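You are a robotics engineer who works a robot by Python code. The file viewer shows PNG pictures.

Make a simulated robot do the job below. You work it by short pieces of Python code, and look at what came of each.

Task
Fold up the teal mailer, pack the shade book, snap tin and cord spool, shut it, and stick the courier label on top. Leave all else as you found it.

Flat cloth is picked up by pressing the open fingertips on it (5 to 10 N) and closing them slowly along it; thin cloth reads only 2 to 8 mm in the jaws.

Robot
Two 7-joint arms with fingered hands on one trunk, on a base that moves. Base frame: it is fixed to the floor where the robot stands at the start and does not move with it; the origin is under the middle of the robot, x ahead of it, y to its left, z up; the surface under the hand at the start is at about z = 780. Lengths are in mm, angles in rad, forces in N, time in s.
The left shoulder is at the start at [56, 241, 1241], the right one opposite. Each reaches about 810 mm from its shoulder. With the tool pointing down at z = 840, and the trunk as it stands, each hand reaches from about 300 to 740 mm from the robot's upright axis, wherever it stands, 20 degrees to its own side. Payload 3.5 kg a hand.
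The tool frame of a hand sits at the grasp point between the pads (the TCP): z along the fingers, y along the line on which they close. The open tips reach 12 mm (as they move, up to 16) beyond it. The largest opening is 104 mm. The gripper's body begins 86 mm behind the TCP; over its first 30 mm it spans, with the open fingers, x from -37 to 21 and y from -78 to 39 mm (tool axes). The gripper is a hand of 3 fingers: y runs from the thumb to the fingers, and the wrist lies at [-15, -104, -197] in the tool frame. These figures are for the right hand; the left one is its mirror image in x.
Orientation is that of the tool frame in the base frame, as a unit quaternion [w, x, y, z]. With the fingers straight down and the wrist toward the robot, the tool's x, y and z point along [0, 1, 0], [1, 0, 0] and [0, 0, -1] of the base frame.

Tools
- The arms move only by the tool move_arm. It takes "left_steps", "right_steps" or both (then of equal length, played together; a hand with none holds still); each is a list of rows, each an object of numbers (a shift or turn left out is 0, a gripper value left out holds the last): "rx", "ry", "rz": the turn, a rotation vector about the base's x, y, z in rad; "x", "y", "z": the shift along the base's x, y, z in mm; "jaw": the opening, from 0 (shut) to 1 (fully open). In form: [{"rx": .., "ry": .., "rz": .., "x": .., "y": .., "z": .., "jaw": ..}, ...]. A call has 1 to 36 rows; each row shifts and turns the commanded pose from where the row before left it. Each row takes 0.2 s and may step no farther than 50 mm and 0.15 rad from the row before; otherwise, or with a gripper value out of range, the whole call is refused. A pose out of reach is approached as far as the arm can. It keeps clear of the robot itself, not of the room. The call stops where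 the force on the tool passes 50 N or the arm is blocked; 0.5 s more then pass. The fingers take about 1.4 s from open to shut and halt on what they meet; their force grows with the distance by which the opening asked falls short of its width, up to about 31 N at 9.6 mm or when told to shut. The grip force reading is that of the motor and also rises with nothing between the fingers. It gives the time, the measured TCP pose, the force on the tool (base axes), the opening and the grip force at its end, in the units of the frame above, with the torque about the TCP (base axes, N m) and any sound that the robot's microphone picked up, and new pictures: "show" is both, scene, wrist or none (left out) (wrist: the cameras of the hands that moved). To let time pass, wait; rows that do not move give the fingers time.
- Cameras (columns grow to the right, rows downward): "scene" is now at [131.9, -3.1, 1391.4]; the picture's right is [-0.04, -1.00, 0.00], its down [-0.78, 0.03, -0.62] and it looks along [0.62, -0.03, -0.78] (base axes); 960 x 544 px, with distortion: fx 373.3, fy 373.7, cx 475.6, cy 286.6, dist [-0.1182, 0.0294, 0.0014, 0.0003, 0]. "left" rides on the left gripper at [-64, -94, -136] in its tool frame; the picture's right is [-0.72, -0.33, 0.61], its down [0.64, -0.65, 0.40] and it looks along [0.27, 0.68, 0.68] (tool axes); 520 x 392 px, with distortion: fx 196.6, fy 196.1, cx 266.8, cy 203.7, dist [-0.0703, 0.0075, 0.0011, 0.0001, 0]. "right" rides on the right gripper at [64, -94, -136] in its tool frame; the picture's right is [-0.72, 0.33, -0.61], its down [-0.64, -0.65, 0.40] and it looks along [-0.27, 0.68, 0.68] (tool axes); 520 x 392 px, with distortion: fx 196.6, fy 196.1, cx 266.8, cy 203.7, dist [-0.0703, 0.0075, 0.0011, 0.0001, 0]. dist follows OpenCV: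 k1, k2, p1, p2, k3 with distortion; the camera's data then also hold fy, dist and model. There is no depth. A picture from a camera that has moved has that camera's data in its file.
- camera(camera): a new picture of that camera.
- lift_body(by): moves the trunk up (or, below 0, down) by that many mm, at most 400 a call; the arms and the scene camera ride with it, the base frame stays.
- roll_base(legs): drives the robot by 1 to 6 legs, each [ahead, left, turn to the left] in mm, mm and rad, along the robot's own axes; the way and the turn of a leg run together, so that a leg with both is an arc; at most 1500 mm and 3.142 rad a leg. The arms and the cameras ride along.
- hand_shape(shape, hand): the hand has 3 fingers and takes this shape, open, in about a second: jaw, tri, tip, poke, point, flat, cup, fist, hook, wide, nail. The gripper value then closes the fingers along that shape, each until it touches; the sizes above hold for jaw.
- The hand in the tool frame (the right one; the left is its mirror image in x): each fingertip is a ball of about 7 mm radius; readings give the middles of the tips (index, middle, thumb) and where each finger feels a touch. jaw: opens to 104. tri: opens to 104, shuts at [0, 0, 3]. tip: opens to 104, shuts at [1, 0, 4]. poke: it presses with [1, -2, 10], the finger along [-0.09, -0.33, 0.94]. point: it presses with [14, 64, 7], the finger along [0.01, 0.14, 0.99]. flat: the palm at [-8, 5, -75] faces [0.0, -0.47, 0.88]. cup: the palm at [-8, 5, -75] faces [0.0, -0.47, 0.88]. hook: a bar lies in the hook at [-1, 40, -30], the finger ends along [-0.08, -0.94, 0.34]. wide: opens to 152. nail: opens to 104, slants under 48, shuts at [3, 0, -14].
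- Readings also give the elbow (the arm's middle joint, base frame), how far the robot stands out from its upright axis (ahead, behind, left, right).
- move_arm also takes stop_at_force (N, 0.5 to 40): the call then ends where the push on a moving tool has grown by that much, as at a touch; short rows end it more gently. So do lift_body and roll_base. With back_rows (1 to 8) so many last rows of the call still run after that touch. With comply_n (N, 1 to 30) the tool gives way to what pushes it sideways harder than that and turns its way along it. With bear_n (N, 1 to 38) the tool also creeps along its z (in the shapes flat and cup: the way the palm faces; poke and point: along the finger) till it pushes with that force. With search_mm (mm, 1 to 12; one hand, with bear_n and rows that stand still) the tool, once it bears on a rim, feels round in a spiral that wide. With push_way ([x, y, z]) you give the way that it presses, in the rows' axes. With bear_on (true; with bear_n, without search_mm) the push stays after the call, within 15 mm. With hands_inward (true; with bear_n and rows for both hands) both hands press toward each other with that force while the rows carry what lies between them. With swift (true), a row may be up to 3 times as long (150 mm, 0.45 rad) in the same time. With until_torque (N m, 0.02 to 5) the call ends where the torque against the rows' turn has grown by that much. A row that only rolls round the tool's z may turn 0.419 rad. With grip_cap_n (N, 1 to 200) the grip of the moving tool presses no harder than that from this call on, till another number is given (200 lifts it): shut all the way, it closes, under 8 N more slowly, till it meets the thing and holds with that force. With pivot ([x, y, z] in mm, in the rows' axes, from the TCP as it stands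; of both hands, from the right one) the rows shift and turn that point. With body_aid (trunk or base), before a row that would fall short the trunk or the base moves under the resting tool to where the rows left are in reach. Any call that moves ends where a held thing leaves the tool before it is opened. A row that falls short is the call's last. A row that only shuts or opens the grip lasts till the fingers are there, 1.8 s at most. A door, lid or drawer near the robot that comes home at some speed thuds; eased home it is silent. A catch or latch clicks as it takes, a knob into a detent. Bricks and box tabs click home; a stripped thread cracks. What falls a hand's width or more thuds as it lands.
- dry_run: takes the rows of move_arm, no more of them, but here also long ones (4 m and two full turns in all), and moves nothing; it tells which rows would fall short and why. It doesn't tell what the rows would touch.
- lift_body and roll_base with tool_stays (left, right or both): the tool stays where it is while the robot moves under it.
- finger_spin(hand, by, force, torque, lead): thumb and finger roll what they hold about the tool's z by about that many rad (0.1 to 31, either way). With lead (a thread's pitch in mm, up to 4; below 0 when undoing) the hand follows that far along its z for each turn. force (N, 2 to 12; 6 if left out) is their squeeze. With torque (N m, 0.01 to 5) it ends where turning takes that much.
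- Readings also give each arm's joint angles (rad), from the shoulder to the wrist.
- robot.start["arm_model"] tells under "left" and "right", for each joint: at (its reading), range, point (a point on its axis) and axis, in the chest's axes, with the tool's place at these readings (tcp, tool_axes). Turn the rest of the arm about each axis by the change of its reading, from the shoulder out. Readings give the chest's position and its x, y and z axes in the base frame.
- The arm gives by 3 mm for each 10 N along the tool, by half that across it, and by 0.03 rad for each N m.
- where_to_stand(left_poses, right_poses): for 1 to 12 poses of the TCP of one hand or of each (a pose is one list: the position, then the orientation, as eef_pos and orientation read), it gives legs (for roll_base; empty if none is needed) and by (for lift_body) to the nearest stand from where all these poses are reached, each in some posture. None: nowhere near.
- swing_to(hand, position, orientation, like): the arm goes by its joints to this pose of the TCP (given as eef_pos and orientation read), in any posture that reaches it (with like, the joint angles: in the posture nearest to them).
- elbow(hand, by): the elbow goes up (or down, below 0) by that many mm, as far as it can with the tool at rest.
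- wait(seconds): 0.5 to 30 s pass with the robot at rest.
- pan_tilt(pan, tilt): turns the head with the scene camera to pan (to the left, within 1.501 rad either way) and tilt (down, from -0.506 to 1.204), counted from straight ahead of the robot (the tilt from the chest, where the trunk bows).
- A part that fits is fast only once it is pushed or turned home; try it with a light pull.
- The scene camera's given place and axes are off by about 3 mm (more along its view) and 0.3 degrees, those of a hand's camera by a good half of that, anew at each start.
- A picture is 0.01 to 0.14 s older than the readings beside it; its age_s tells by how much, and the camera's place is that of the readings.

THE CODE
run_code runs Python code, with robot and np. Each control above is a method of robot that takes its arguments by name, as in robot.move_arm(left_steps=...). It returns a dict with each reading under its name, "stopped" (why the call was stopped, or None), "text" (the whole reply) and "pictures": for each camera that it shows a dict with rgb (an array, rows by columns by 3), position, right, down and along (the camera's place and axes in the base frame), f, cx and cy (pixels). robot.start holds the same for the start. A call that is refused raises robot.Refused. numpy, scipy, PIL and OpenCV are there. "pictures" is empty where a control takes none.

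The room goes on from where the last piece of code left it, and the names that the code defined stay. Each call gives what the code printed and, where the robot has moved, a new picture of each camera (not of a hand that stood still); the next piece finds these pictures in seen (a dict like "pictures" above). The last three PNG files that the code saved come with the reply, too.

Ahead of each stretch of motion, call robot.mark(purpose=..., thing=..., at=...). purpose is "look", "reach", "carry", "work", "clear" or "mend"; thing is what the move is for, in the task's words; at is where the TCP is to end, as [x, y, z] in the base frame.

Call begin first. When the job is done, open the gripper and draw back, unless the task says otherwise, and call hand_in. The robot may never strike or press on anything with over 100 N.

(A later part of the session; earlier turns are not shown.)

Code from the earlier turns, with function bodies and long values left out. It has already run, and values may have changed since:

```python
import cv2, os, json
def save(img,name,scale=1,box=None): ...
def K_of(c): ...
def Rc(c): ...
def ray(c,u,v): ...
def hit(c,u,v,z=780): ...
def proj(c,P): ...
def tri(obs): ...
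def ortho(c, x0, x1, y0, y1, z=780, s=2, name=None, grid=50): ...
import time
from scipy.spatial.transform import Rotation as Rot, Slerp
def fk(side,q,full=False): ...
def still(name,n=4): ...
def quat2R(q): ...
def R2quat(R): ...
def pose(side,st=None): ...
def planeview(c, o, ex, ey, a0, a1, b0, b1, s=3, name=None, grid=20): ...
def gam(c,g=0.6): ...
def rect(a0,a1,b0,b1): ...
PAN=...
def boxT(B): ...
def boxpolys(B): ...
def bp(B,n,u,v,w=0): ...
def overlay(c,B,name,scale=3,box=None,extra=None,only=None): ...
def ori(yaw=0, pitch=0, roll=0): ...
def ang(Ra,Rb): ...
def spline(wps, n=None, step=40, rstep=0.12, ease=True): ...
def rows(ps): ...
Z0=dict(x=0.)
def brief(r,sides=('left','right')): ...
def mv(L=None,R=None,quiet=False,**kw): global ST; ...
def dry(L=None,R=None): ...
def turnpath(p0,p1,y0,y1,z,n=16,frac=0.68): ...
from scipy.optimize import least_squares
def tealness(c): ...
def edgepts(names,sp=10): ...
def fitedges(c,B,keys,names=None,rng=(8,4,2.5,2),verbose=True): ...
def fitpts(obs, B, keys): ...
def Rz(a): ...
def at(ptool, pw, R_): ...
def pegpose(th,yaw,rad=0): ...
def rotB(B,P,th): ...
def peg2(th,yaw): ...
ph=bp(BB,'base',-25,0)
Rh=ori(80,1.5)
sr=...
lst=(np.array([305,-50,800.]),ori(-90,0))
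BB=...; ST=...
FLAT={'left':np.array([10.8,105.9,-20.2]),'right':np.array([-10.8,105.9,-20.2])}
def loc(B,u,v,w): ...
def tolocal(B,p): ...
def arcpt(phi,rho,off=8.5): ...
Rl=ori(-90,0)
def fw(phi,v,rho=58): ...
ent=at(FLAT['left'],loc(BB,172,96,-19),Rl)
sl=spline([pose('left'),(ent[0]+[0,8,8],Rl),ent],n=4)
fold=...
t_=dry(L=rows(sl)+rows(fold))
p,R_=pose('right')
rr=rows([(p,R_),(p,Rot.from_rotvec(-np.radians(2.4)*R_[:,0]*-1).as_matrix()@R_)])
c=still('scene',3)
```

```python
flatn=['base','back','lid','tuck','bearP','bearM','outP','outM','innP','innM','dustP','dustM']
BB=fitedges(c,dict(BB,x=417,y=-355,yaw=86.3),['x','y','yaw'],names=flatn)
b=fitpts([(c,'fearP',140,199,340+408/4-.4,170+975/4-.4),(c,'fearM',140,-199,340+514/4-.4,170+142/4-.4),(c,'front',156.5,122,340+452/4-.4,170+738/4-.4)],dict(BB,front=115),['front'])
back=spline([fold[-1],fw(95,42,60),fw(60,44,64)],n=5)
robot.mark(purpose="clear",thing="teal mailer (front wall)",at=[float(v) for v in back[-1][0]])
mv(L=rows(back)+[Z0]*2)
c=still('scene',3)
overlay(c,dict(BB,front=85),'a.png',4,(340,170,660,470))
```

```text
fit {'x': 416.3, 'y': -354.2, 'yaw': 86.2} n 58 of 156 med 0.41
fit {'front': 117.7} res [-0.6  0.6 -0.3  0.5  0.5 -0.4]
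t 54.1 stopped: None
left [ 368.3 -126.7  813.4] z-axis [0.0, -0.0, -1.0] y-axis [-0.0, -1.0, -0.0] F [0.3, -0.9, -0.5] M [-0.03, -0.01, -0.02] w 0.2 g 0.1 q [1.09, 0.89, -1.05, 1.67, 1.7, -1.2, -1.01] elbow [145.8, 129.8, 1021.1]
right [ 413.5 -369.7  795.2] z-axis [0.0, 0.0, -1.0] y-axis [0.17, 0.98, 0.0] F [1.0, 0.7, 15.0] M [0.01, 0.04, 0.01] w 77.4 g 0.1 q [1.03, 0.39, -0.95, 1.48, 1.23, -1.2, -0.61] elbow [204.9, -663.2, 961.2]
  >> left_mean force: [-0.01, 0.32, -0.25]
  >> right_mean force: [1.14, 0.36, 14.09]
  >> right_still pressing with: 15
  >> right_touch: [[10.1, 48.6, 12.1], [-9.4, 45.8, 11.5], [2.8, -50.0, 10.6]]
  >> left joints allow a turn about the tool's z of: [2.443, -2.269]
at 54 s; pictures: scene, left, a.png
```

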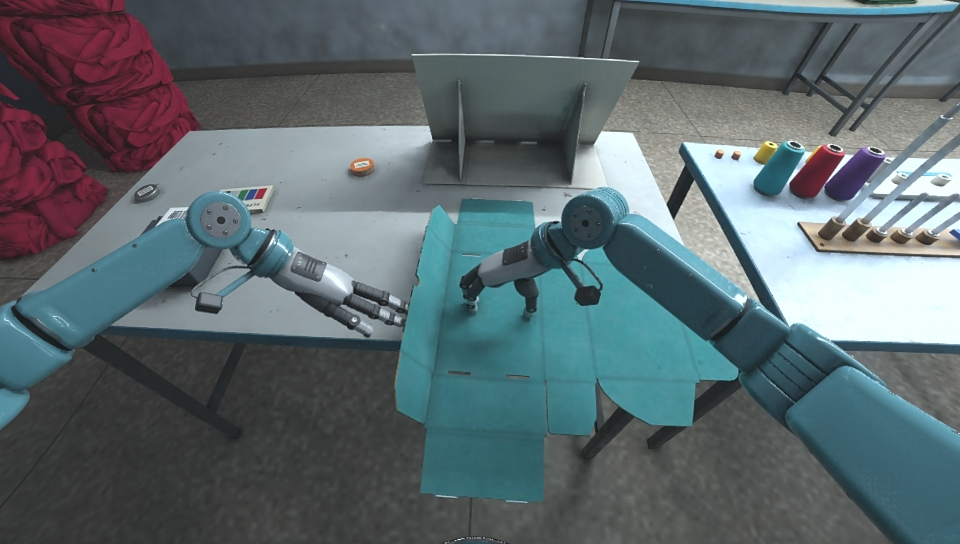

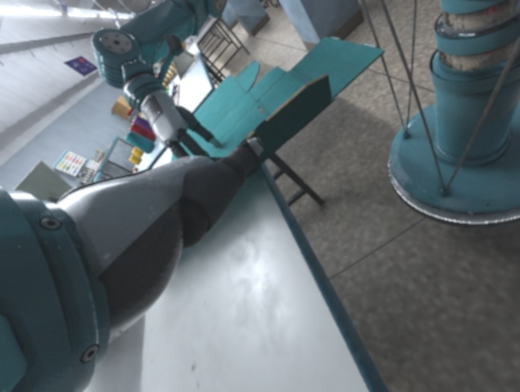

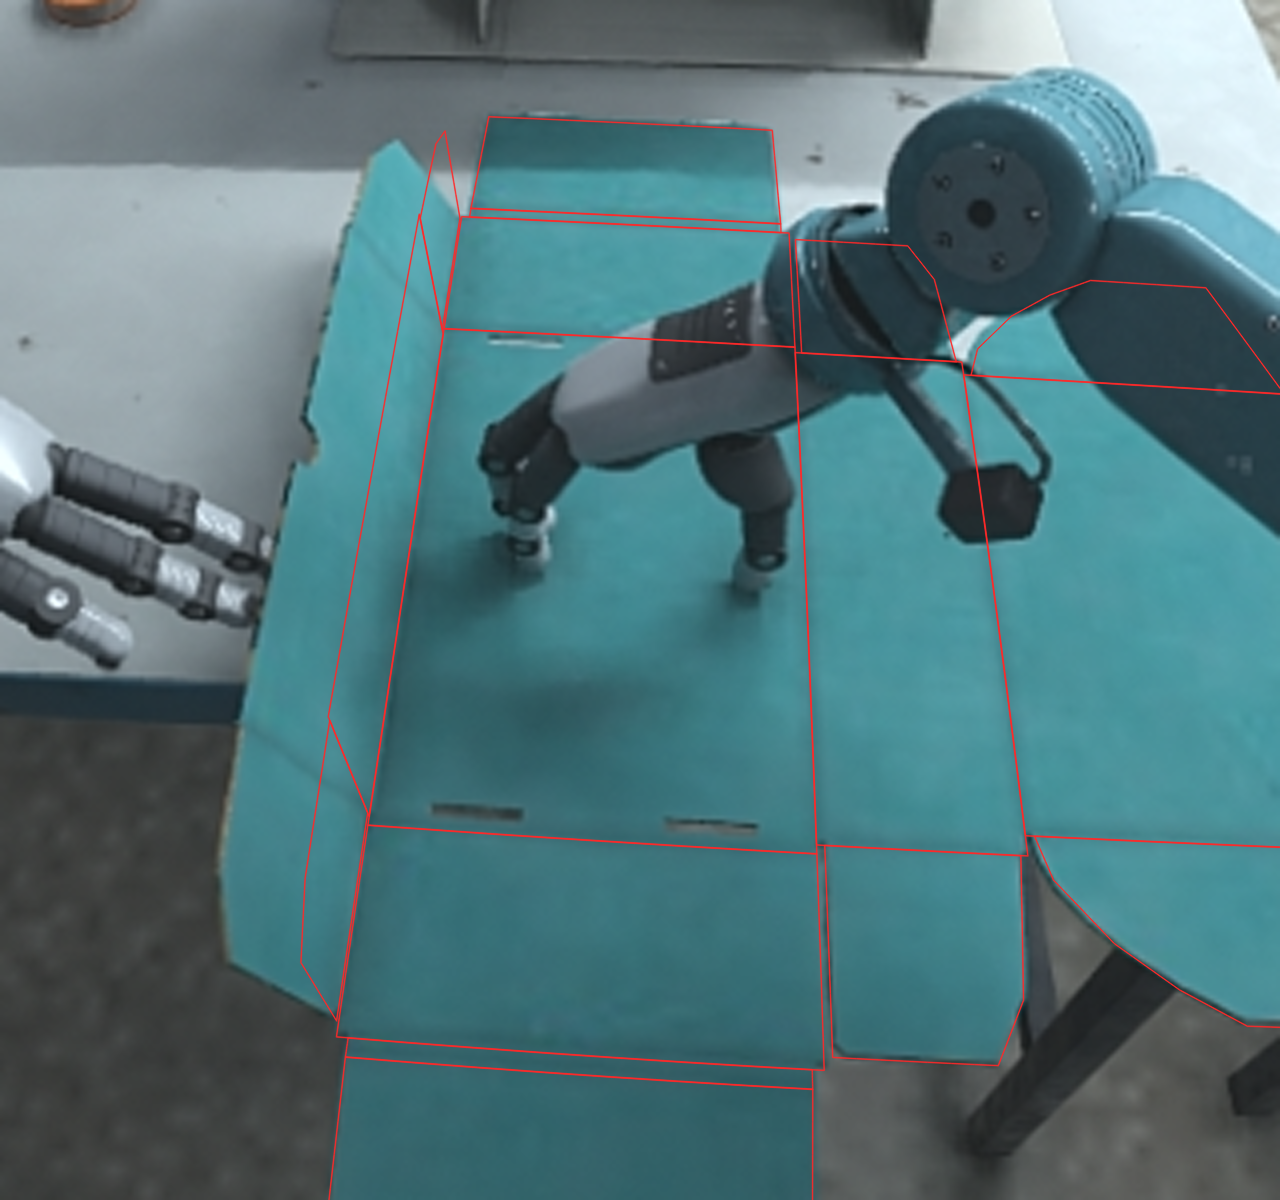

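```python
b=fitpts([(c,'fearP',140,199,340+229/4-.4,170+961/4-.4),(c,'fearM',140,-199,340+398/4-.4,170+141/4-.4),(c,'front',156.5,122,340+241/4-.4,170+722/4-.4)],dict(BB,front=62),['front'])
BB['front']=b['front']
def chain(pts,sp=7):
    out=[]
    for a,b_ in zip(pts[:-1],pts[1:]):
        a=np.array(a,float);b_=np.array(b_,float);n=max(1,int(np.linalg.norm(a[:3]-b_[:3])/sp))
        out+=[a+(b_-a)*i/n for i in range(n)]
    return out+[np.array(pts[-1],float)]
def twolink(a,b_,l1,l2,sgn):
    d=b_-a; L=min(np.linalg.norm(d),l1+l2-0.01); e=d/np.linalg.norm(d); x=(l1*l1-l2*l2+L*L)/(2*L); h=np.sqrt(max(l1*l1-x*x,0))
    return a+e*x+sgn*h*np.array([e[1],-e[0]])
def hand(side,shape,jaw=1.0):
    S_=[]
    if shape=='flat':
        S_+=chain([(-10.8,105.9,-20.2,7),(-11.5,88,-30,8.5),(-12.5,65,-42,9.5),(-14,22,-65,11)])
        S_+=chain([(10,92.3,-21.9,7),(10,75,-31,8.5),(10,55,-42,9.5),(10,16,-63,11)])
        S_+=chain([(40.7,56.6,-47.2,7.5),(33,36,-58,9.5),(22,8,-72,12),(10,-25,-88,16)])
    else:
        h=7+52*jaw
        for x0,x1,k,l1,l2 in ((-11,-14,(22,-65),49,26),(6,10,(16,-63),44,23)):
            tip=np.array([h,3.5]); dip=tip+np.array([4.,-18.]); pip=twolink(np.array(k,float),dip,l1,l2,1)
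            S_+=chain([(x0,*tip,7),(x0,*dip,8.5),((x0+x1)/2,*pip,9.5),(x1,*k,11)])
        tip=np.array([-h,2.5]); ip=tip+np.array([-4+11*jaw,-23.]); mcp=twolink(np.array([-25.,-85]),ip,42,30,-1)
        S_+=chain([(0,*tip,7.5),(0,*ip,9.5),(2,*mcp,13),(4,-25,-85,17)])
    for x in (-14,8): S_+=chain([(x,14,-72,14),(x-3,-40,-112,18)],12)
    S_+=[(-15,-56,-134,36),(-15,-75,-158,42),(-15,-104,-197,55),(70,-104,-146,22),(45,-90,-146,10)]
    S_=np.array(S_,float)
    if side=='left': S_[:,0]*=-1
    return S_
def hw(H,ps): return np.c_[H[:,:3]@ps[1].T+ps[0],H[:,3]]
POLY={n:np.array(PAN[n][3],float) for n in PAN}
def pdist(n,Tn,Wd):
    R_,t_=Tn; q=(Wd[:,:3]-t_)@R_; A=POLY[n]; Bq=np.roll(A,-1,0); E=Bq-A
    D=q[:,None,:2]-A[None]; t=np.clip((D*E).sum(2)/(E*E).sum(1),0,1); d2=((D-t[...,None]*E)**2).sum(2).min(1)
    cr=E[None,:,0]*D[...,1]-E[None,:,1]*D[...,0]; ins=(cr>=0).all(1)|(cr<=0).all(1)
    d2[ins]=0
    return np.sqrt(d2+q[:,2]**2)-Wd[:,3]-1.5
def clear(B,Wd,names=None):
    o=boxT(B); return {n:round(float(pdist(n,o[n],Wd).min()),1) for n in (names or PAN)}
def tablegap(Wd):
    ex=357.8+0.037*(Wd[:,1]+200); dx=np.clip(ex-Wd[:,0],0,None); dy=np.clip(-728-Wd[:,1],0,None); dz=np.maximum(np.clip(Wd[:,2]-781,0,None),np.clip(750-Wd[:,2],0,None))
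    return float((np.sqrt(dx**2+dy**2+dz**2)-Wd[:,3]).min())
CL={'front':244,'back':244,'lid':228,'tuck':219}
for n in 'PM': CL.update({'fear'+n:69,'bear'+n:72,'out'+n:164,'top'+n:156,'inn'+n:156,'dust'+n:148})
AREA={n:abs(cv2.contourArea(POLY[n].astype('f4'))) for n in PAN}; CEN={n:POLY[n].mean(0) for n in PAN}
from scipy.optimize import minimize
def simulate(B,keys,path,side,shape,rest=None,sub=3.0,yld=56,names=None,hi=None,show=1):
    B=dict(B); rest=dict(rest or {}); names=names or keys
    for k in keys: rest.setdefault(k,B.get(k,0))
    for i,(a,b_) in enumerate(zip(path[:-1],path[1:])):
        ja=a[2] if len(a)>2 and a[2] is not None else 1; jb=b_[2] if len(b_)>2 and b_[2] is not None else 1
        m=max(1,int((np.linalg.norm(a[0]-b_[0])+150*ang(a[1],b_[1])+52*abs(ja-jb))/sub))
        sl_=Slerp([0,1],Rot.from_matrix([a[1],b_[1]]))
        for j in range(1,m+1):
            Wd=hw(hand(side,shape,ja+(jb-ja)*j/m),(a[0]+(b_[0]-a[0])*j/m,sl_(j/m).as_matrix()))
            def res(x):
                bb=dict(B); bb.update(zip(keys,x)); o=boxT(bb)
                r1=[np.sqrt(0.8*CL[k])*np.radians(v-rest[k]) for k,v in zip(keys,x)]
                g=sum(AREA[n]*4.6e-6*((o[n][0]@np.array([*CEN[n],0])+o[n][1])[2]-770) for n in names)
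                return np.r_[r1,np.sqrt(2*max(g,1e-6)),np.concatenate([np.clip(pdist(n,o[n],Wd),None,0)*3 for n in names])]
            x0=np.array([B.get(k,0) for k in keys],float); up=np.array([(hi or {}).get(k,180) for k in keys])
            s=least_squares(res,np.clip(x0,1e-3,up-1e-3),bounds=(np.maximum(x0-8,0),np.minimum(x0+12,up)),max_nfev=12)
            B.update(zip(keys,s.x))
            for k in keys: rest[k]=float(np.clip(rest[k],B[k]-yld,B[k]+yld))
        if show and i%show==0:
            o=boxT(B); cs=[(n,int(pdist(n,o[n],Wd).argmin())) for n in PAN if pdist(n,o[n],Wd).min()<0.3]
            print(i+1,{k:int(B[k]) for k in keys},cs,'table',round(tablegap(Wd)))
    return B,rest
def rb(u,v,w,yaw,pitch=0): return at(FLAT['right'],loc(BB,u,v,w),ori(yaw,pitch))
def bw(phi,v,yaw,rho=60):
    a,w=arcpt(phi,rho); return rb(-82-a,v,w,yaw)
wps=[rb(-322,168,-20,66),rb(-280,152,-14,66),rb(-250,132,22,68),rb(-185,108,42,74),bw(52,90,80,66),bw(75,62,84),bw(100,45,86),bw(125,40,86),bw(147,40,86,62)]
bfold=spline(wps,n=22)
t0=time.time()
Bs,rs=simulate(BB,['back','lid','tuck','dustP','bearP'],bfold,'right','flat',names=['back','lid','tuck','dustP','bearP','dustM','bearM'])
print(time.time()-t0,rs)
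lh=at(FLAT['left'],loc(BB,46,35,8.6),ori(-94,0))
for a in (135,140,145,150,155): print(a,clear(dict(BB,back=a),hw(hand('left','flat'),lh),['lid','tuck','dustP','back']))
for a in (25,30,35,40): print(a,clear(dict(BB,front=a),hw(hand('left','flat'),lh),['front','fearP']))
```

```text
fit {'front': 60.5} res [ 0.2  0.8 -0.4 -0.1  0.3  0.5]
1 {'back': 0, 'lid': 0, 'tuck': 0, 'dustP': 0, 'bearP': 0} [] table 103
2 {'back': 0, 'lid': 0, 'tuck': 0, 'dustP': 0, 'bearP': 0} [] table 97
3 {'back': 0, 'lid': 0, 'tuck': 0, 'dustP': 4, 'bearP': 0} [('dustP', 2)] table 90
4 {'back': 1, 'lid': 3, 'tuck': 0, 'dustP': 5, 'bearP': 0} [('dustP', 4)] table 84
5 {'back': 5, 'lid': 6, 'tuck': 0, 'dustP': 5, 'bearP': 0} [('dustP', 5)] table 77
6 {'back': 8, 'lid': 8, 'tuck': 0, 'dustP': 5, 'bearP': 0} [('dustP', 6)] table 73
7 {'back': 10, 'lid': 10, 'tuck': 0, 'dustP': 5, 'bearP': 0} [('dustP', 7)] table 69
8 {'back': 13, 'lid': 11, 'tuck': 0, 'dustP': 5, 'bearP': 0} [('dustP', 9)] table 66
9 {'back': 15, 'lid': 13, 'tuck': 0, 'dustP': 6, 'bearP': 0} [('dustP', 10)] table 63
10 {'back': 19, 'lid': 13, 'tuck': 0, 'dustP': 5, 'bearP': 0} [('lid', 2), ('dustP', 43)] table 60
11 {'back': 25, 'lid': 14, 'tuck': 3, 'dustP': 0, 'bearP': 0} [('lid', 0), ('tuck', 49)] table 57
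12 {'back': 33, 'lid': 9, 'tuck': 3, 'dustP': 0, 'bearP': 0} [('lid', 0), ('tuck', 50)] table 55
13 {'back': 42, 'lid': 3, 'tuck': 1, 'dustP': 0, 'bearP': 0} [('back', 0), ('lid', 0), ('tuck', 50)] table 52
14 {'back': 51, 'lid': 0, 'tuck': 0, 'dustP': 0, 'bearP': 0} [('back', 0)] table 50
15 {'back': 59, 'lid': 0, 'tuck': 0, 'dustP': 0, 'bearP': 0} [('back', 0)] table 48
16 {'back': 68, 'lid': 0, 'tuck': 0, 'dustP': 0, 'bearP': 0} [('back', 0)] table 49
17 {'back': 79, 'lid': 0, 'tuck': 0, 'dustP': 0, 'bearP': 0} [('back', 0)] table 52
18 {'back': 92, 'lid': 0, 'tuck': 0, 'dustP': 0, 'bearP': 0} [('back', 0)] table 55
19 {'back': 106, 'lid': 3, 'tuck': 0, 'dustP': 0, 'bearP': 0} [('back', 0)] table 54
20 {'back': 123, 'lid': 6, 'tuck': 0, 'dustP': 0, 'bearP': 0} [('back', 0)] table 49
21 {'back': 138, 'lid': 8, 'tuck': 0, 'dustP': 0, 'bearP': 0} [('back', 0)] table 41
22 {'back': 146, 'lid': 9, 'tuck': 1, 'dustP': 0, 'bearP': 0} [('back', 0)] table 35
17.29188108444214 {'back': 90.75165130275644, 'lid': 0.0, 'tuck': 0.0, 'dustP': 0.0, 'bearP': 0.0}
135 {'lid': 75.9, 'tuck': 67.9, 'dustP': 95.1, 'back': 78.0}
140 {'lid': 67.2, 'tuck': 45.8, 'dustP': 82.1, 'back': 71.5}
145 {'lid': 57.9, 'tuck': 20.7, 'dustP': 68.7, 'back': 65.3}
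150 {'lid': 38.4, 'tuck': -0.7, 'dustP': 55.2, 'back': 59.4}
155 {'lid': 18.6, 'tuck': -24.2, 'dustP': 41.9, 'back': 54.0}
25 {'front': 9.7, 'fearP': 35.5}
30 {'front': 5.0, 'fearP': 34.1}
35 {'front': -1.4, 'fearP': 32.6}
40 {'front': -7.8, 'fearP': 31.2}
at 54 s; pictures: none, as the robot has not moved
```

```python
wps=[rb(-335,180,-22,54),rb(-282,155,-15,54),rb(-250,135,22,54),rb(-185,112,42,58),bw(52,95,68,66),bw(75,64,82),bw(100,45,86),bw(125,38,86),bw(147,36,86,62)]
bfold=spline(wps,n=24)
Bs,rs=simulate(BB,['back','lid','tuck','dustP','bearP'],bfold[:18],'right','flat',names=['back','lid','tuck','dustP','bearP','dustM','bearM'],show=2)
Rl=ori(-94,0)
def lt(u,v,w): return at(FLAT['left'],loc(BB,u,v,w),Rl)
sl=spline([pose('left'),lt(134,42,62),lt(128,40,84),lt(75,36,70),lt(48,34,30),lt(46,34,13)],n=13)
p,R_=pose('right')
sr=spline([(p,R_),(p+[-3,-14,30],R_),(np.array([300,-600,850.]),ori(68)),(wps[0][0]+[5,5,60],wps[0][1]),wps[0]],n=15)
print([round(min(clear(BB,hw(hand('right','jaw',.75),q)).values())) for q in sr])
print([round(min(clear(BB,hw(hand('left','flat'),q),['front']).values())) for q in sl])
def hh(a,b_): return round(float((np.linalg.norm(a[:,None,:3]-b_[None,:,:3],axis=2)-a[:,3][:,None]-b_[:,3][None]).min()))
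print([hh(hw(hand('left','flat'),a),hw(hand('right','jaw',.75),b_)) for a,b_ in zip(sl,sr)])
dry(L=rows(sl),R=rows(sr)); dry(R=rows(sr)[:]+rows(bfold[::2]))
```

```text
1 {'back': 0, 'lid': 0, 'tuck': 0, 'dustP': 0, 'bearP': 0} [] table 114
3 {'back': 0, 'lid': 0, 'tuck': 0, 'dustP': 0, 'bearP': 0} [] table 98
5 {'back': 2, 'lid': 4, 'tuck': 0, 'dustP': 7, 'bearP': 0} [('dustP', 4)] table 84
7 {'back': 9, 'lid': 8, 'tuck': 0, 'dustP': 8, 'bearP': 0} [('dustP', 6)] table 74
9 {'back': 14, 'lid': 12, 'tuck': 0, 'dustP': 10, 'bearP': 0} [('dustP', 10)] table 68
11 {'back': 25, 'lid': 8, 'tuck': 0, 'dustP': 9, 'bearP': 0} [('lid', 1), ('dustP', 1)] table 61
13 {'back': 43, 'lid': 0, 'tuck': 0, 'dustP': 0, 'bearP': 0} [('back', 0), ('lid', 0), ('dustP', 24)] table 55
15 {'back': 57, 'lid': 0, 'tuck': 0, 'dustP': 0, 'bearP': 0} [('back', 0)] table 50
17 {'back': 66, 'lid': 0, 'tuck': 0, 'dustP': 0, 'bearP': 0} [('back', 0)] table 49
[1, 22, 36, 43, 48, 52, 54, 55, 55, 51, 44, 53, 73, 84, 77, 76]
[-2, 4, 7, 9, 12, 9, 8, 10, 10, 6, -1, -11, -11, -12]
[76, 90, 118, 142, 171, 200, 227, 252, 278, 311, 348, 384, 414, 430]
DRY: every row is in reach
left fingertips at the last pose, as now bent (base frame): [[365.0, -292.0, 797.0], [386.0, -304.0, 794.0], [339.0, -253.0, 823.0]]
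right fingertips at the last pose, as now bent (base frame): [[164.0, -718.0, 726.0], [178.0, -728.0, 728.0], [117.0, -794.0, 728.0]]
DRY: every row is in reach
right fingertips at the last pose, as now bent (base frame): [[356.0, -448.0, 789.0], [373.0, -450.0, 790.0], [357.0, -538.0, 791.0]]
at 54 s; pictures: scene
```

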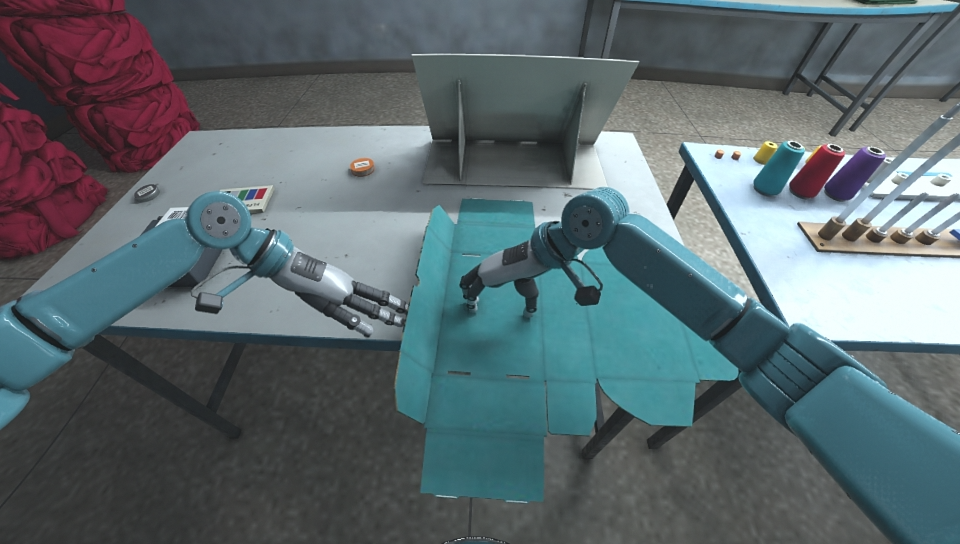

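```python
import re,ast
def cmdoff(side):
    t=robot.dry_run(**{side+'_steps':[Z0]})['text']
    m=re.search(side+r' fingertips at the last pose.*?: (\[\[.*?\]\])',t)
    tips=np.array(ast.literal_eval(m.group(1))); p,R_=pose(side)
    return (tips-(np.array(ST[side+'_fingertips'])@R_.T+p)).mean(0)
def cpose(side):
    p,R_=pose(side); o=cmdoff(side)
    return (p+(o if np.linalg.norm(o)>1.5 else 0),R_)
ST=robot.wait(seconds=0.5) if False else ST
print(cmdoff('right'),cmdoff('left'))
p,R_=pose('right')
sr=spline([cpose('right'),(p+[0,0,8],R_),(p+[-6,-20,32],R_),(np.array([300,-600,850.]),ori(68)),(wps[0][0]+[5,5,60],wps[0][1]),wps[0]],n=16)
robot.mark(purpose="reach",thing="teal mailer (back wall)",at=[float(v) for v in wps[0][0]])
mv(L=[Z0]+rows(sl),R=rows(sr))
mv(L=[Z0]*5,bear_n=12,bear_on=True,push_way=[0,0,-1])
ST=robot.hand_shape(shape='flat',hand='right'); brief(ST)
print(ST['left_fingertips'],ST['right_fingertips'])
c=still('scene',3)
BB=fitedges(c,BB,['x','y','yaw'],names=flatn)
overlay(c,dict(BB,front=35),'a.png',3,(300,150,800,540))
```

```text
[-1.3 -2.9 -9.4] [1.6 0.6 0.3]
t 57.8 stopped: None
left [ 382.8 -197.4  776. ] z-axis [-0.0, 0.0, -1.0] y-axis [-0.06, -1.0, 0.0] F [0.6, -0.3, 0.5] M [0.02, 0.03, -0.02] w 0.2 g 0.0 q [1.1, 0.66, -1.15, 1.51, 1.62, -1.15, -1.02] elbow [183.2, 75.8, 998.4]
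right [ 143.3 -755.1  740.2] z-axis [-0.01, -0.0, -1.0] y-axis [0.59, 0.81, -0.01] F [0.3, -0.4, -0.1] M [0.03, 0.03, 0.01] w 80.6 g 0.1 q [1.02, 1.82, -1.82, 1.99, 2.6, -0.38, -1.86] elbow [-60.7, -868.9, 1168.4]
  >> left_touch: [-, -, [-28.1, 17.6, -59.7]]
  >> left joints allow a turn about the tool's z of: [2.269, -2.443]
  >> right joints allow a turn about the tool's z of: [1.396, -3.142]
t 59.3 stopped: None
left [ 383.3 -199.2  764.2] z-axis [-0.0, -0.02, -1.0] y-axis [-0.07, -1.0, 0.02] F [-0.7, 2.7, 6.9] M [-0.69, -0.02, -0.02] w 0.2 g 0.0 q [1.08, 0.65, -1.14, 1.48, 1.63, -1.13, -1.07] elbow [184.0, 70.5, 989.8]
right [ 143.6 -755.1  740.9] z-axis [-0.0, -0.0, -1.0] y-axis [0.59, 0.81, -0.0] F [-0.1, 0.0, -0.2] M [-0.03, -0.03, 0.0] w 80.6 g 0.1 q [1.01, 1.82, -1.81, 1.99, 2.6, -0.37, -1.86] elbow [-60.7, -868.9, 1168.4]
  >> left_mean force: [-0.47, 1.84, 4.15]
  >> left_still pressing with: 12
  >> left_touch: [-, [9.5, 108.4, -15.1], [-23.3, 14.1, -68.0]]
  >> right_mean force: [0.06, -0.23, 0.23]
  >> left joints allow a turn about the tool's z of: [2.269, -2.443]
t 60.2 stopped: None
left [ 383.1 -199.9  764.6] z-axis [-0.0, -0.02, -1.0] y-axis [-0.07, -1.0, 0.02] F [-0.9, 2.3, 7.6] M [-0.66, -0.01, -0.02] w 0.2 g 0.1 q [1.08, 0.65, -1.14, 1.48, 1.63, -1.13, -1.07] elbow [184.0, 70.5, 989.8]
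right [ 143.6 -755.2  741. ] z-axis [-0.0, -0.0, -1.0] y-axis [0.59, 0.81, -0.0] F [-0.5, -0.5, -0.4] M [-0.03, -0.01, -0.04] w 95.9 g 0.0 q [1.01, 1.82, -1.81, 1.99, 2.6, -0.37, -1.86] elbow [-60.7, -868.9, 1168.4]
  >> left_still pressing with: 12
  >> left_touch: [-, [11.3, 107.4, -16.3], [-24.9, 13.1, -64.8]]
[[-12.0, 97.1, -25.1], [10.5, 106.9, -20.9], [-40.4, 56.6, -45.8]] [[10.4, 93.9, -20.8], [-11.5, 103.8, -16.8], [46.7, 53.1, -45.2]]
fit {'x': 416.5, 'y': -354.3, 'yaw': 86.2} n 112 of 156 med 0.31
at 60 s; pictures: scene, right, left, a.png
```

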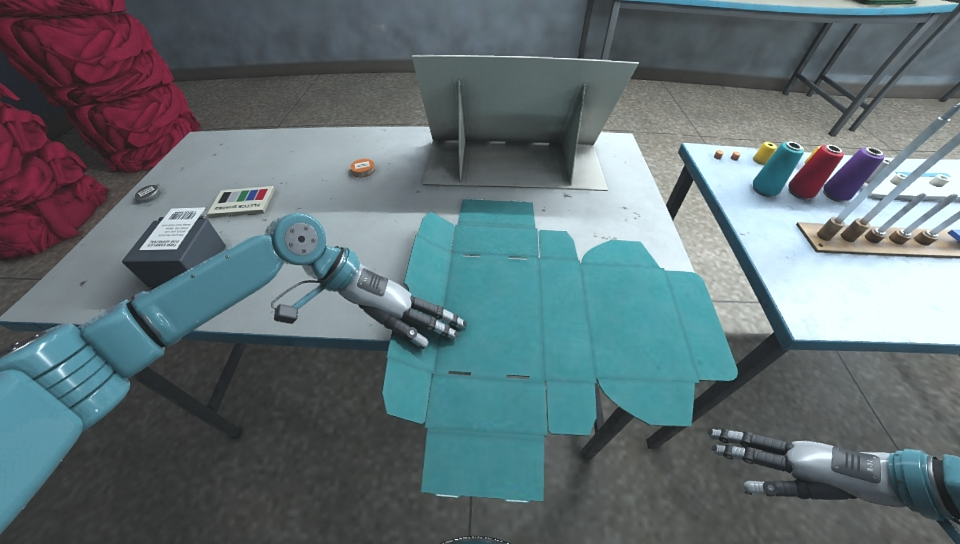

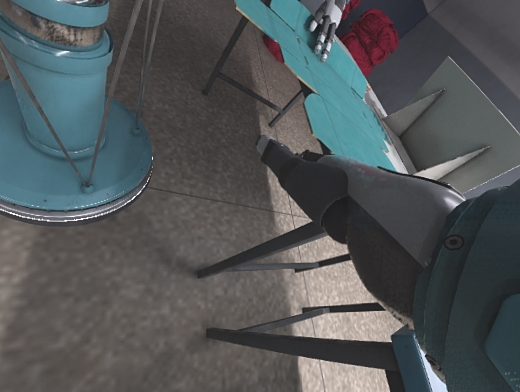

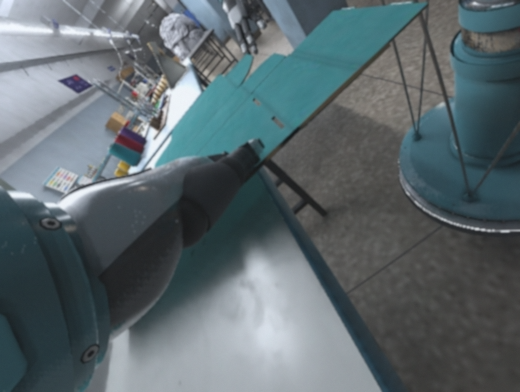

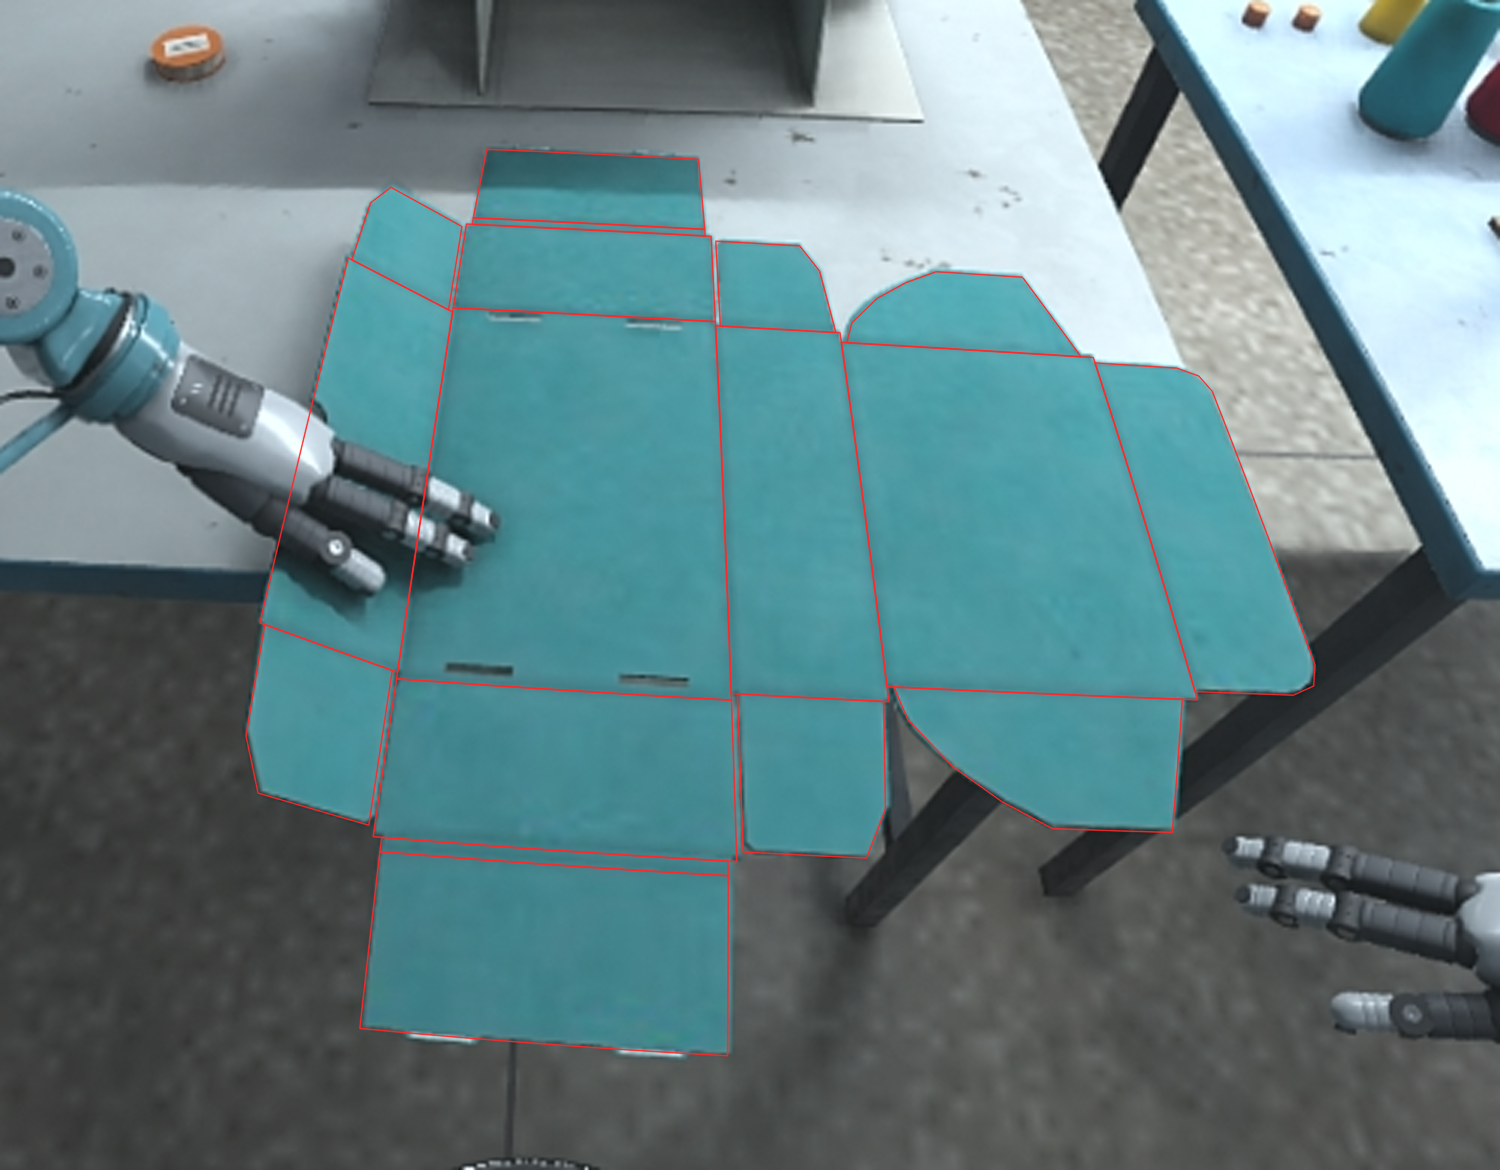

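```python
mv(L=[Z0]*5,bear_n=14,bear_on=True,push_way=[0,0,-1])
print(ST['left_fingertips'],ST['right_fingertips'])
bf=[pose('right')]+bfold[1:]
for i,q in enumerate(bfold):
    l=tolocal(BB,q[0]+q[1]@FLAT['right']); print(i,l,round(np.degrees(np.arctan2(l[2],-82-l[0]))+8))
```

```text
t 61.7 stopped: None
left [ 383.9 -199.9  760.5] z-axis [0.0, -0.04, -1.0] y-axis [-0.07, -1.0, 0.04] F [-1.4, 5.0, 11.1] M [-1.29, -0.08, -0.02] w 0.2 g 0.1 q [1.06, 0.65, -1.13, 1.46, 1.64, -1.12, -1.09] elbow [180.8, 74.5, 986.9]
right [ 143.5 -754.9  741.2] z-axis [-0.0, -0.0, -1.0] y-axis [0.59, 0.81, -0.0] F [0.1, 1.0, -0.2] M [0.0, -0.05, -0.01] w 95.9 g 0.1 q [1.01, 1.82, -1.81, 1.99, 2.6, -0.37, -1.86] elbow [-60.7, -868.9, 1168.4]
  >> left_mean force: [-0.76, 2.89, 10.22]
  >> left_still pressing with: 14
  >> left_touch: [-, [10.0, 108.3, -18.3], [-23.0, 13.6, -67.0]]
  >> right_mean force: [-0.04, 0.0, -0.08]
  >> left joints allow a turn about the tool's z of: [2.269, -2.793]
[[-11.6, 95.8, -25.7], [10.2, 107.5, -22.0], [-40.9, 57.1, -47.3]] [[12.2, 95.6, -25.9], [-10.8, 106.5, -19.4], [40.7, 55.6, -47.8]]
0 [-335.   180.3  -22. ] 3
1 [-325.8  176.3  -21.8] 3
2 [-308.6  168.6  -20.4] 3
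3 [-293.1  161.2  -17.8] 3
4 [-279.7  154.   -14.1] 4
5 [-268.8  147.2   -2.6] 7
6 [-258.9  140.7   13. ] 12
7 [-247.   134.1   23.5] 16
8 [-231.4  128.7   30.2] 19
9 [-214.3  123.2   35.7] 23
10 [-197.   117.2   39.9] 27
11 [-180.   111.2   42.6] 31
12 [-160.1  106.6   44.2] 37
13 [-141.6  101.2   45.4] 45
14 [-129.3   95.3   46.8] 53
15 [-122.8   88.9   48.5] 58
16 [-118.    82.3   50.4] 62
17 [-113.8   75.4   52.4] 67
18 [-109.1   68.4   54.5] 72
19 [-102.2   60.    56.9] 78
20 [-89.2  49.3  59.8] 91
21 [-74.2  42.9  60. ] 105
22 [-57.   38.7  55. ] 122
23 [-41.7  36.6  46.7] 139
24 [-34.6  36.3  40.9] 147
at 62 s; pictures: scene, left
```

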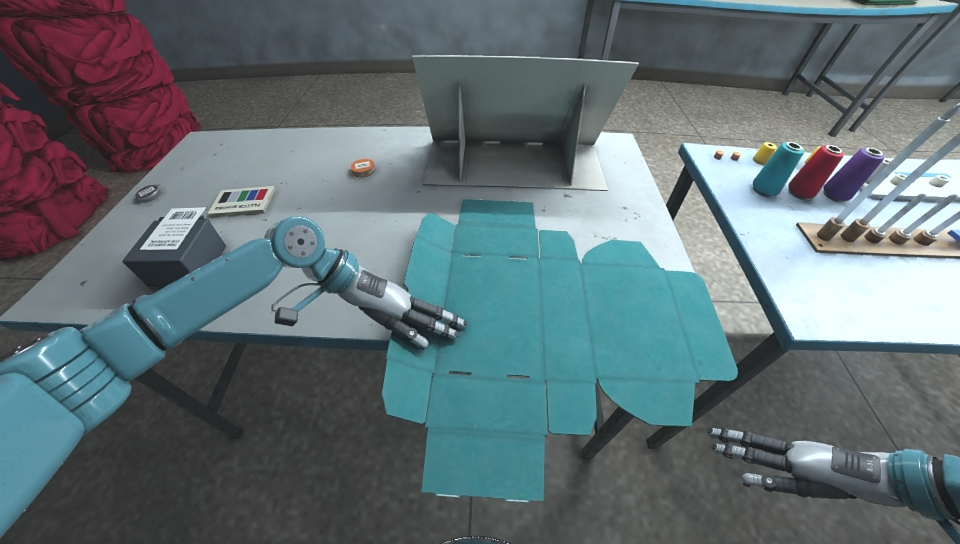

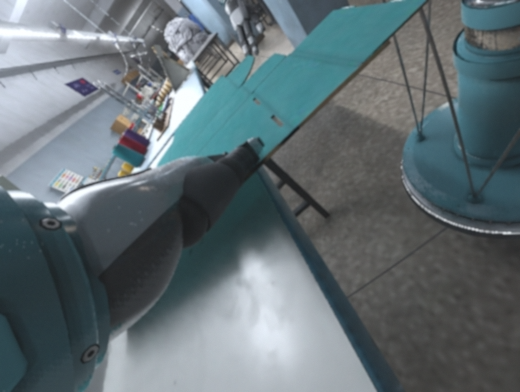

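```python
robot.mark(purpose="work",thing="teal mailer (fold the back wall)",at=[float(v) for v in bfold[-1][0]])
mv(R=rows(bf[:16]))
c=still('scene',2)
overlay(c,dict(BB,front=30,back=57),'a.png',3,(300,100,800,540))
```

```text
t 65.3 stopped: None
left [ 384.  -200.3  766.5] z-axis [0.01, -0.07, -1.0] y-axis [-0.07, -1.0, 0.07] F [-1.4, 7.1, 17.3] M [-2.03, -0.06, -0.06] w 0.2 g 0.1 q [1.06, 0.67, -1.11, 1.49, 1.66, -1.12, -1.1] elbow [178.8, 77.2, 987.3]
right [ 274.9 -570.9  810.1] z-axis [0.01, -0.0, -1.0] y-axis [0.33, 0.94, -0.0] F [-2.2, -4.5, -1.6] M [0.19, -0.25, -0.14] w 0.0 g 0.0 q [0.7, 1.29, -0.87, 2.17, 1.5, -0.86, -0.57] elbow [45.0, -851.9, 1055.8]
  >> left_still pressing with: 14
  >> left_touch: [-, [10.8, 106.6, -15.7], -]
  >> right_touch: [[12.3, 69.8, -59.6], [-8.8, 76.4, -57.5], -]
  >> right joints allow a turn about the tool's z of: [1.222, -3.316]
at 65 s; pictures: scene, right, left, a.png
```

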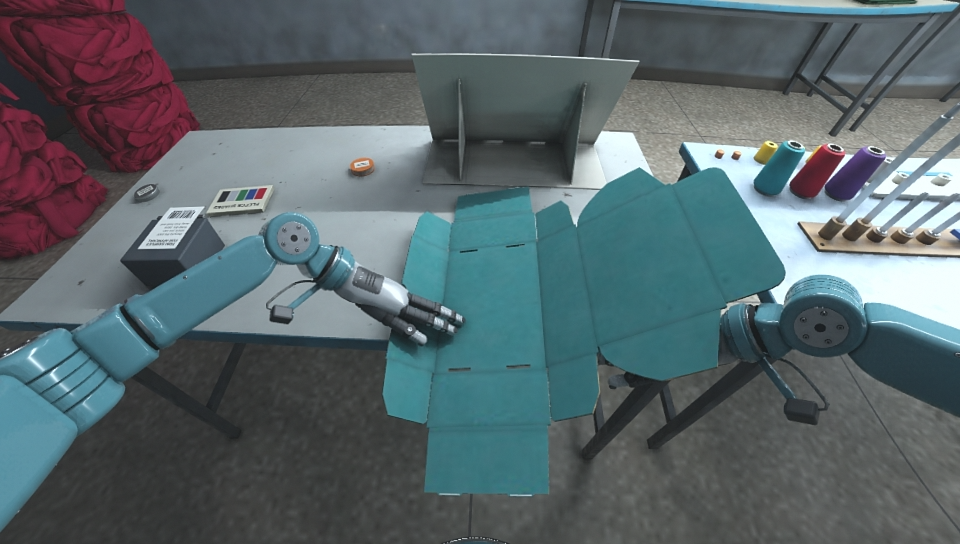

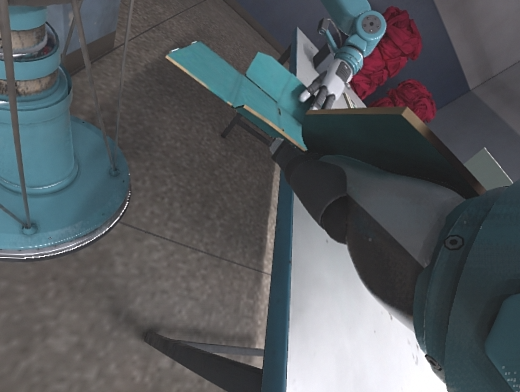

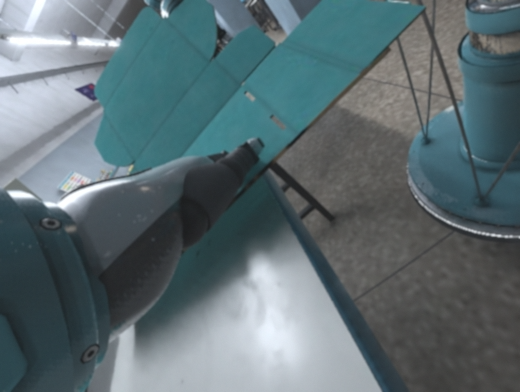

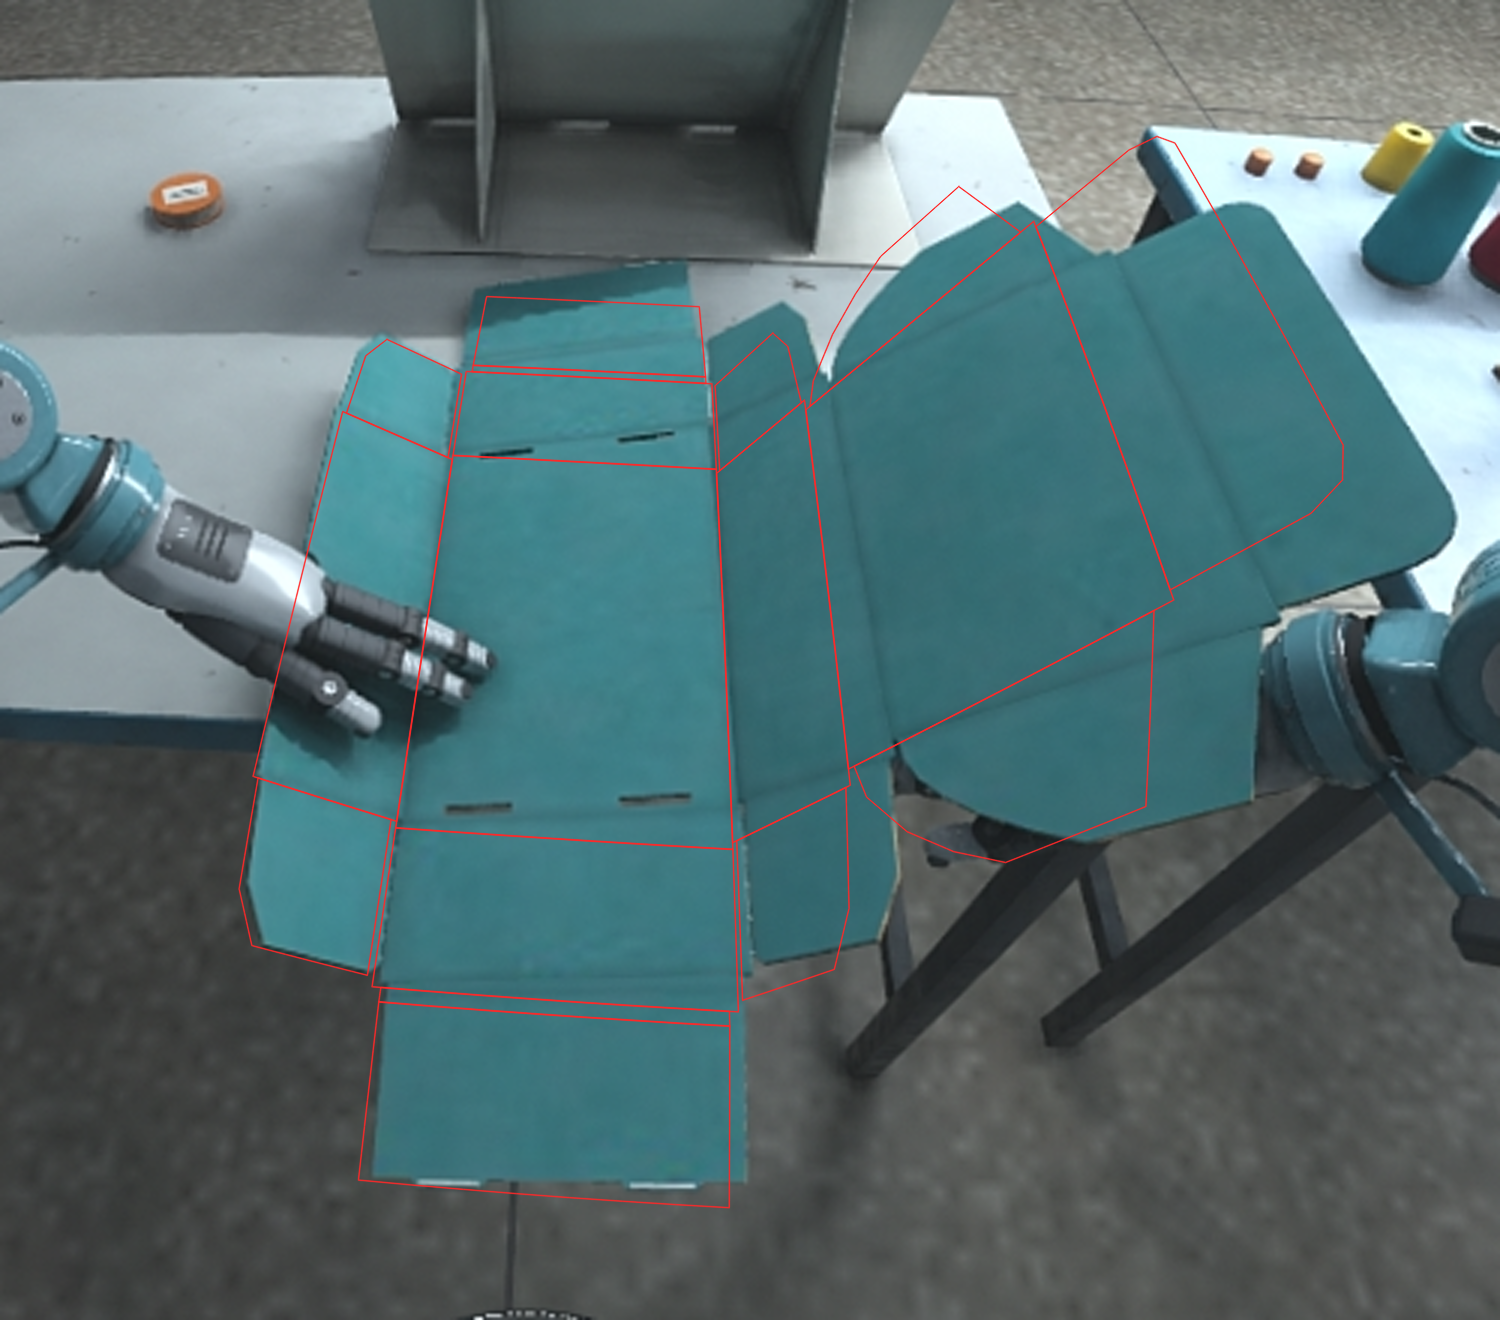

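```python
print(ST['left_fingertips'],ST['right_fingertips'])
def px(X,Y,box,s): return (box[0]+(X+.5)/s-.5,box[1]+(Y+.5)/s-.5)
def fitpts(obs,B,keys):
    def mk(x):
        b=dict(B); b.update(zip(keys,map(float,x)))
        if 'tu' in b or 'tv' in b: b['tilt']=[b.get('tu',0),b.get('tv',0),0]
        return b
    def res(x):
        b=mk(x); return np.concatenate([proj(c,bp(b,n,u,v))[0]-[px_,py] for c,n,u,v,px_,py in obs])
    s=least_squares(res,[B.get(k,0) for k in keys]); b=mk(s.x)
    print('fit',{k:round(b[k],1) for k in keys},'res',np.round(s.fun,1)); return b
bx=(300,100)
O=[('innP',76,284,373,1176),('innP',-76,284,747,1181),('innM',-76,-284,689,262),('innM',76,-284,475,288),('base',-82,125.5,738,803),('base',82,125.5,398,817),('base',-82,-125.5,716,425),('back',-159.6,114,897,742),('back',-159.6,-114,830,381),('lid',-319,114,1280,622),('lid',-319,-114,1110,253),('dustM',-288,-182,1019,202),('dustP',-288,182,1253,799)]
Bt=fitpts([(c,n,u,v,*px(X,Y,bx,3)) for n,u,v,X,Y in O],dict(BB,back=30),['x','y','z','yaw','tu','tv','back','lid','dustP'])
p,R_=pose('right'); print(tolocal(BB,p+R_@np.array(ST['right_fingertips'][1])),tolocal(BB,p+R_@np.array([-8.8,76.4,-57.5])),tolocal(BB,bp(Bt,'back',-82,90)),tolocal(BB,bp(Bt,'back',-159.6,90)))
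save(seen['right'],'a.png',2.5); save(seen['left'],'b.png',2.5)
```

```text
[[-12.7, 96.2, -25.4], [10.8, 106.3, -18.8], [-40.9, 57.1, -47.3]] [[12.0, 96.7, -24.6], [-9.2, 105.6, -19.7], [40.7, 55.6, -47.8]]
fit {'x': 421.3, 'y': -351.9, 'z': 799.8, 'yaw': 87.6, 'tu': -0.3, 'tv': 9.9, 'back': 27.4, 'lid': 1.0, 'dustP': 5.0} res [-0.4 -1.2  0.3 -0.7 -0.4  0.5 -0.3 -0.4  0.7  1.7  0.3  1.2 -1.9 -0.4 -0.9 -0.3  0.3  0.7  0.4 -0.5  0.9 -0.6  0.9  0.3 -0.2  0.1]
[-126.    90.4   47.3] [-154.    98.9   85.1] [-80.3  83.4  30.8] [-142.    82.1   77.8]
at 65 s; pictures: a.png, b.png
```

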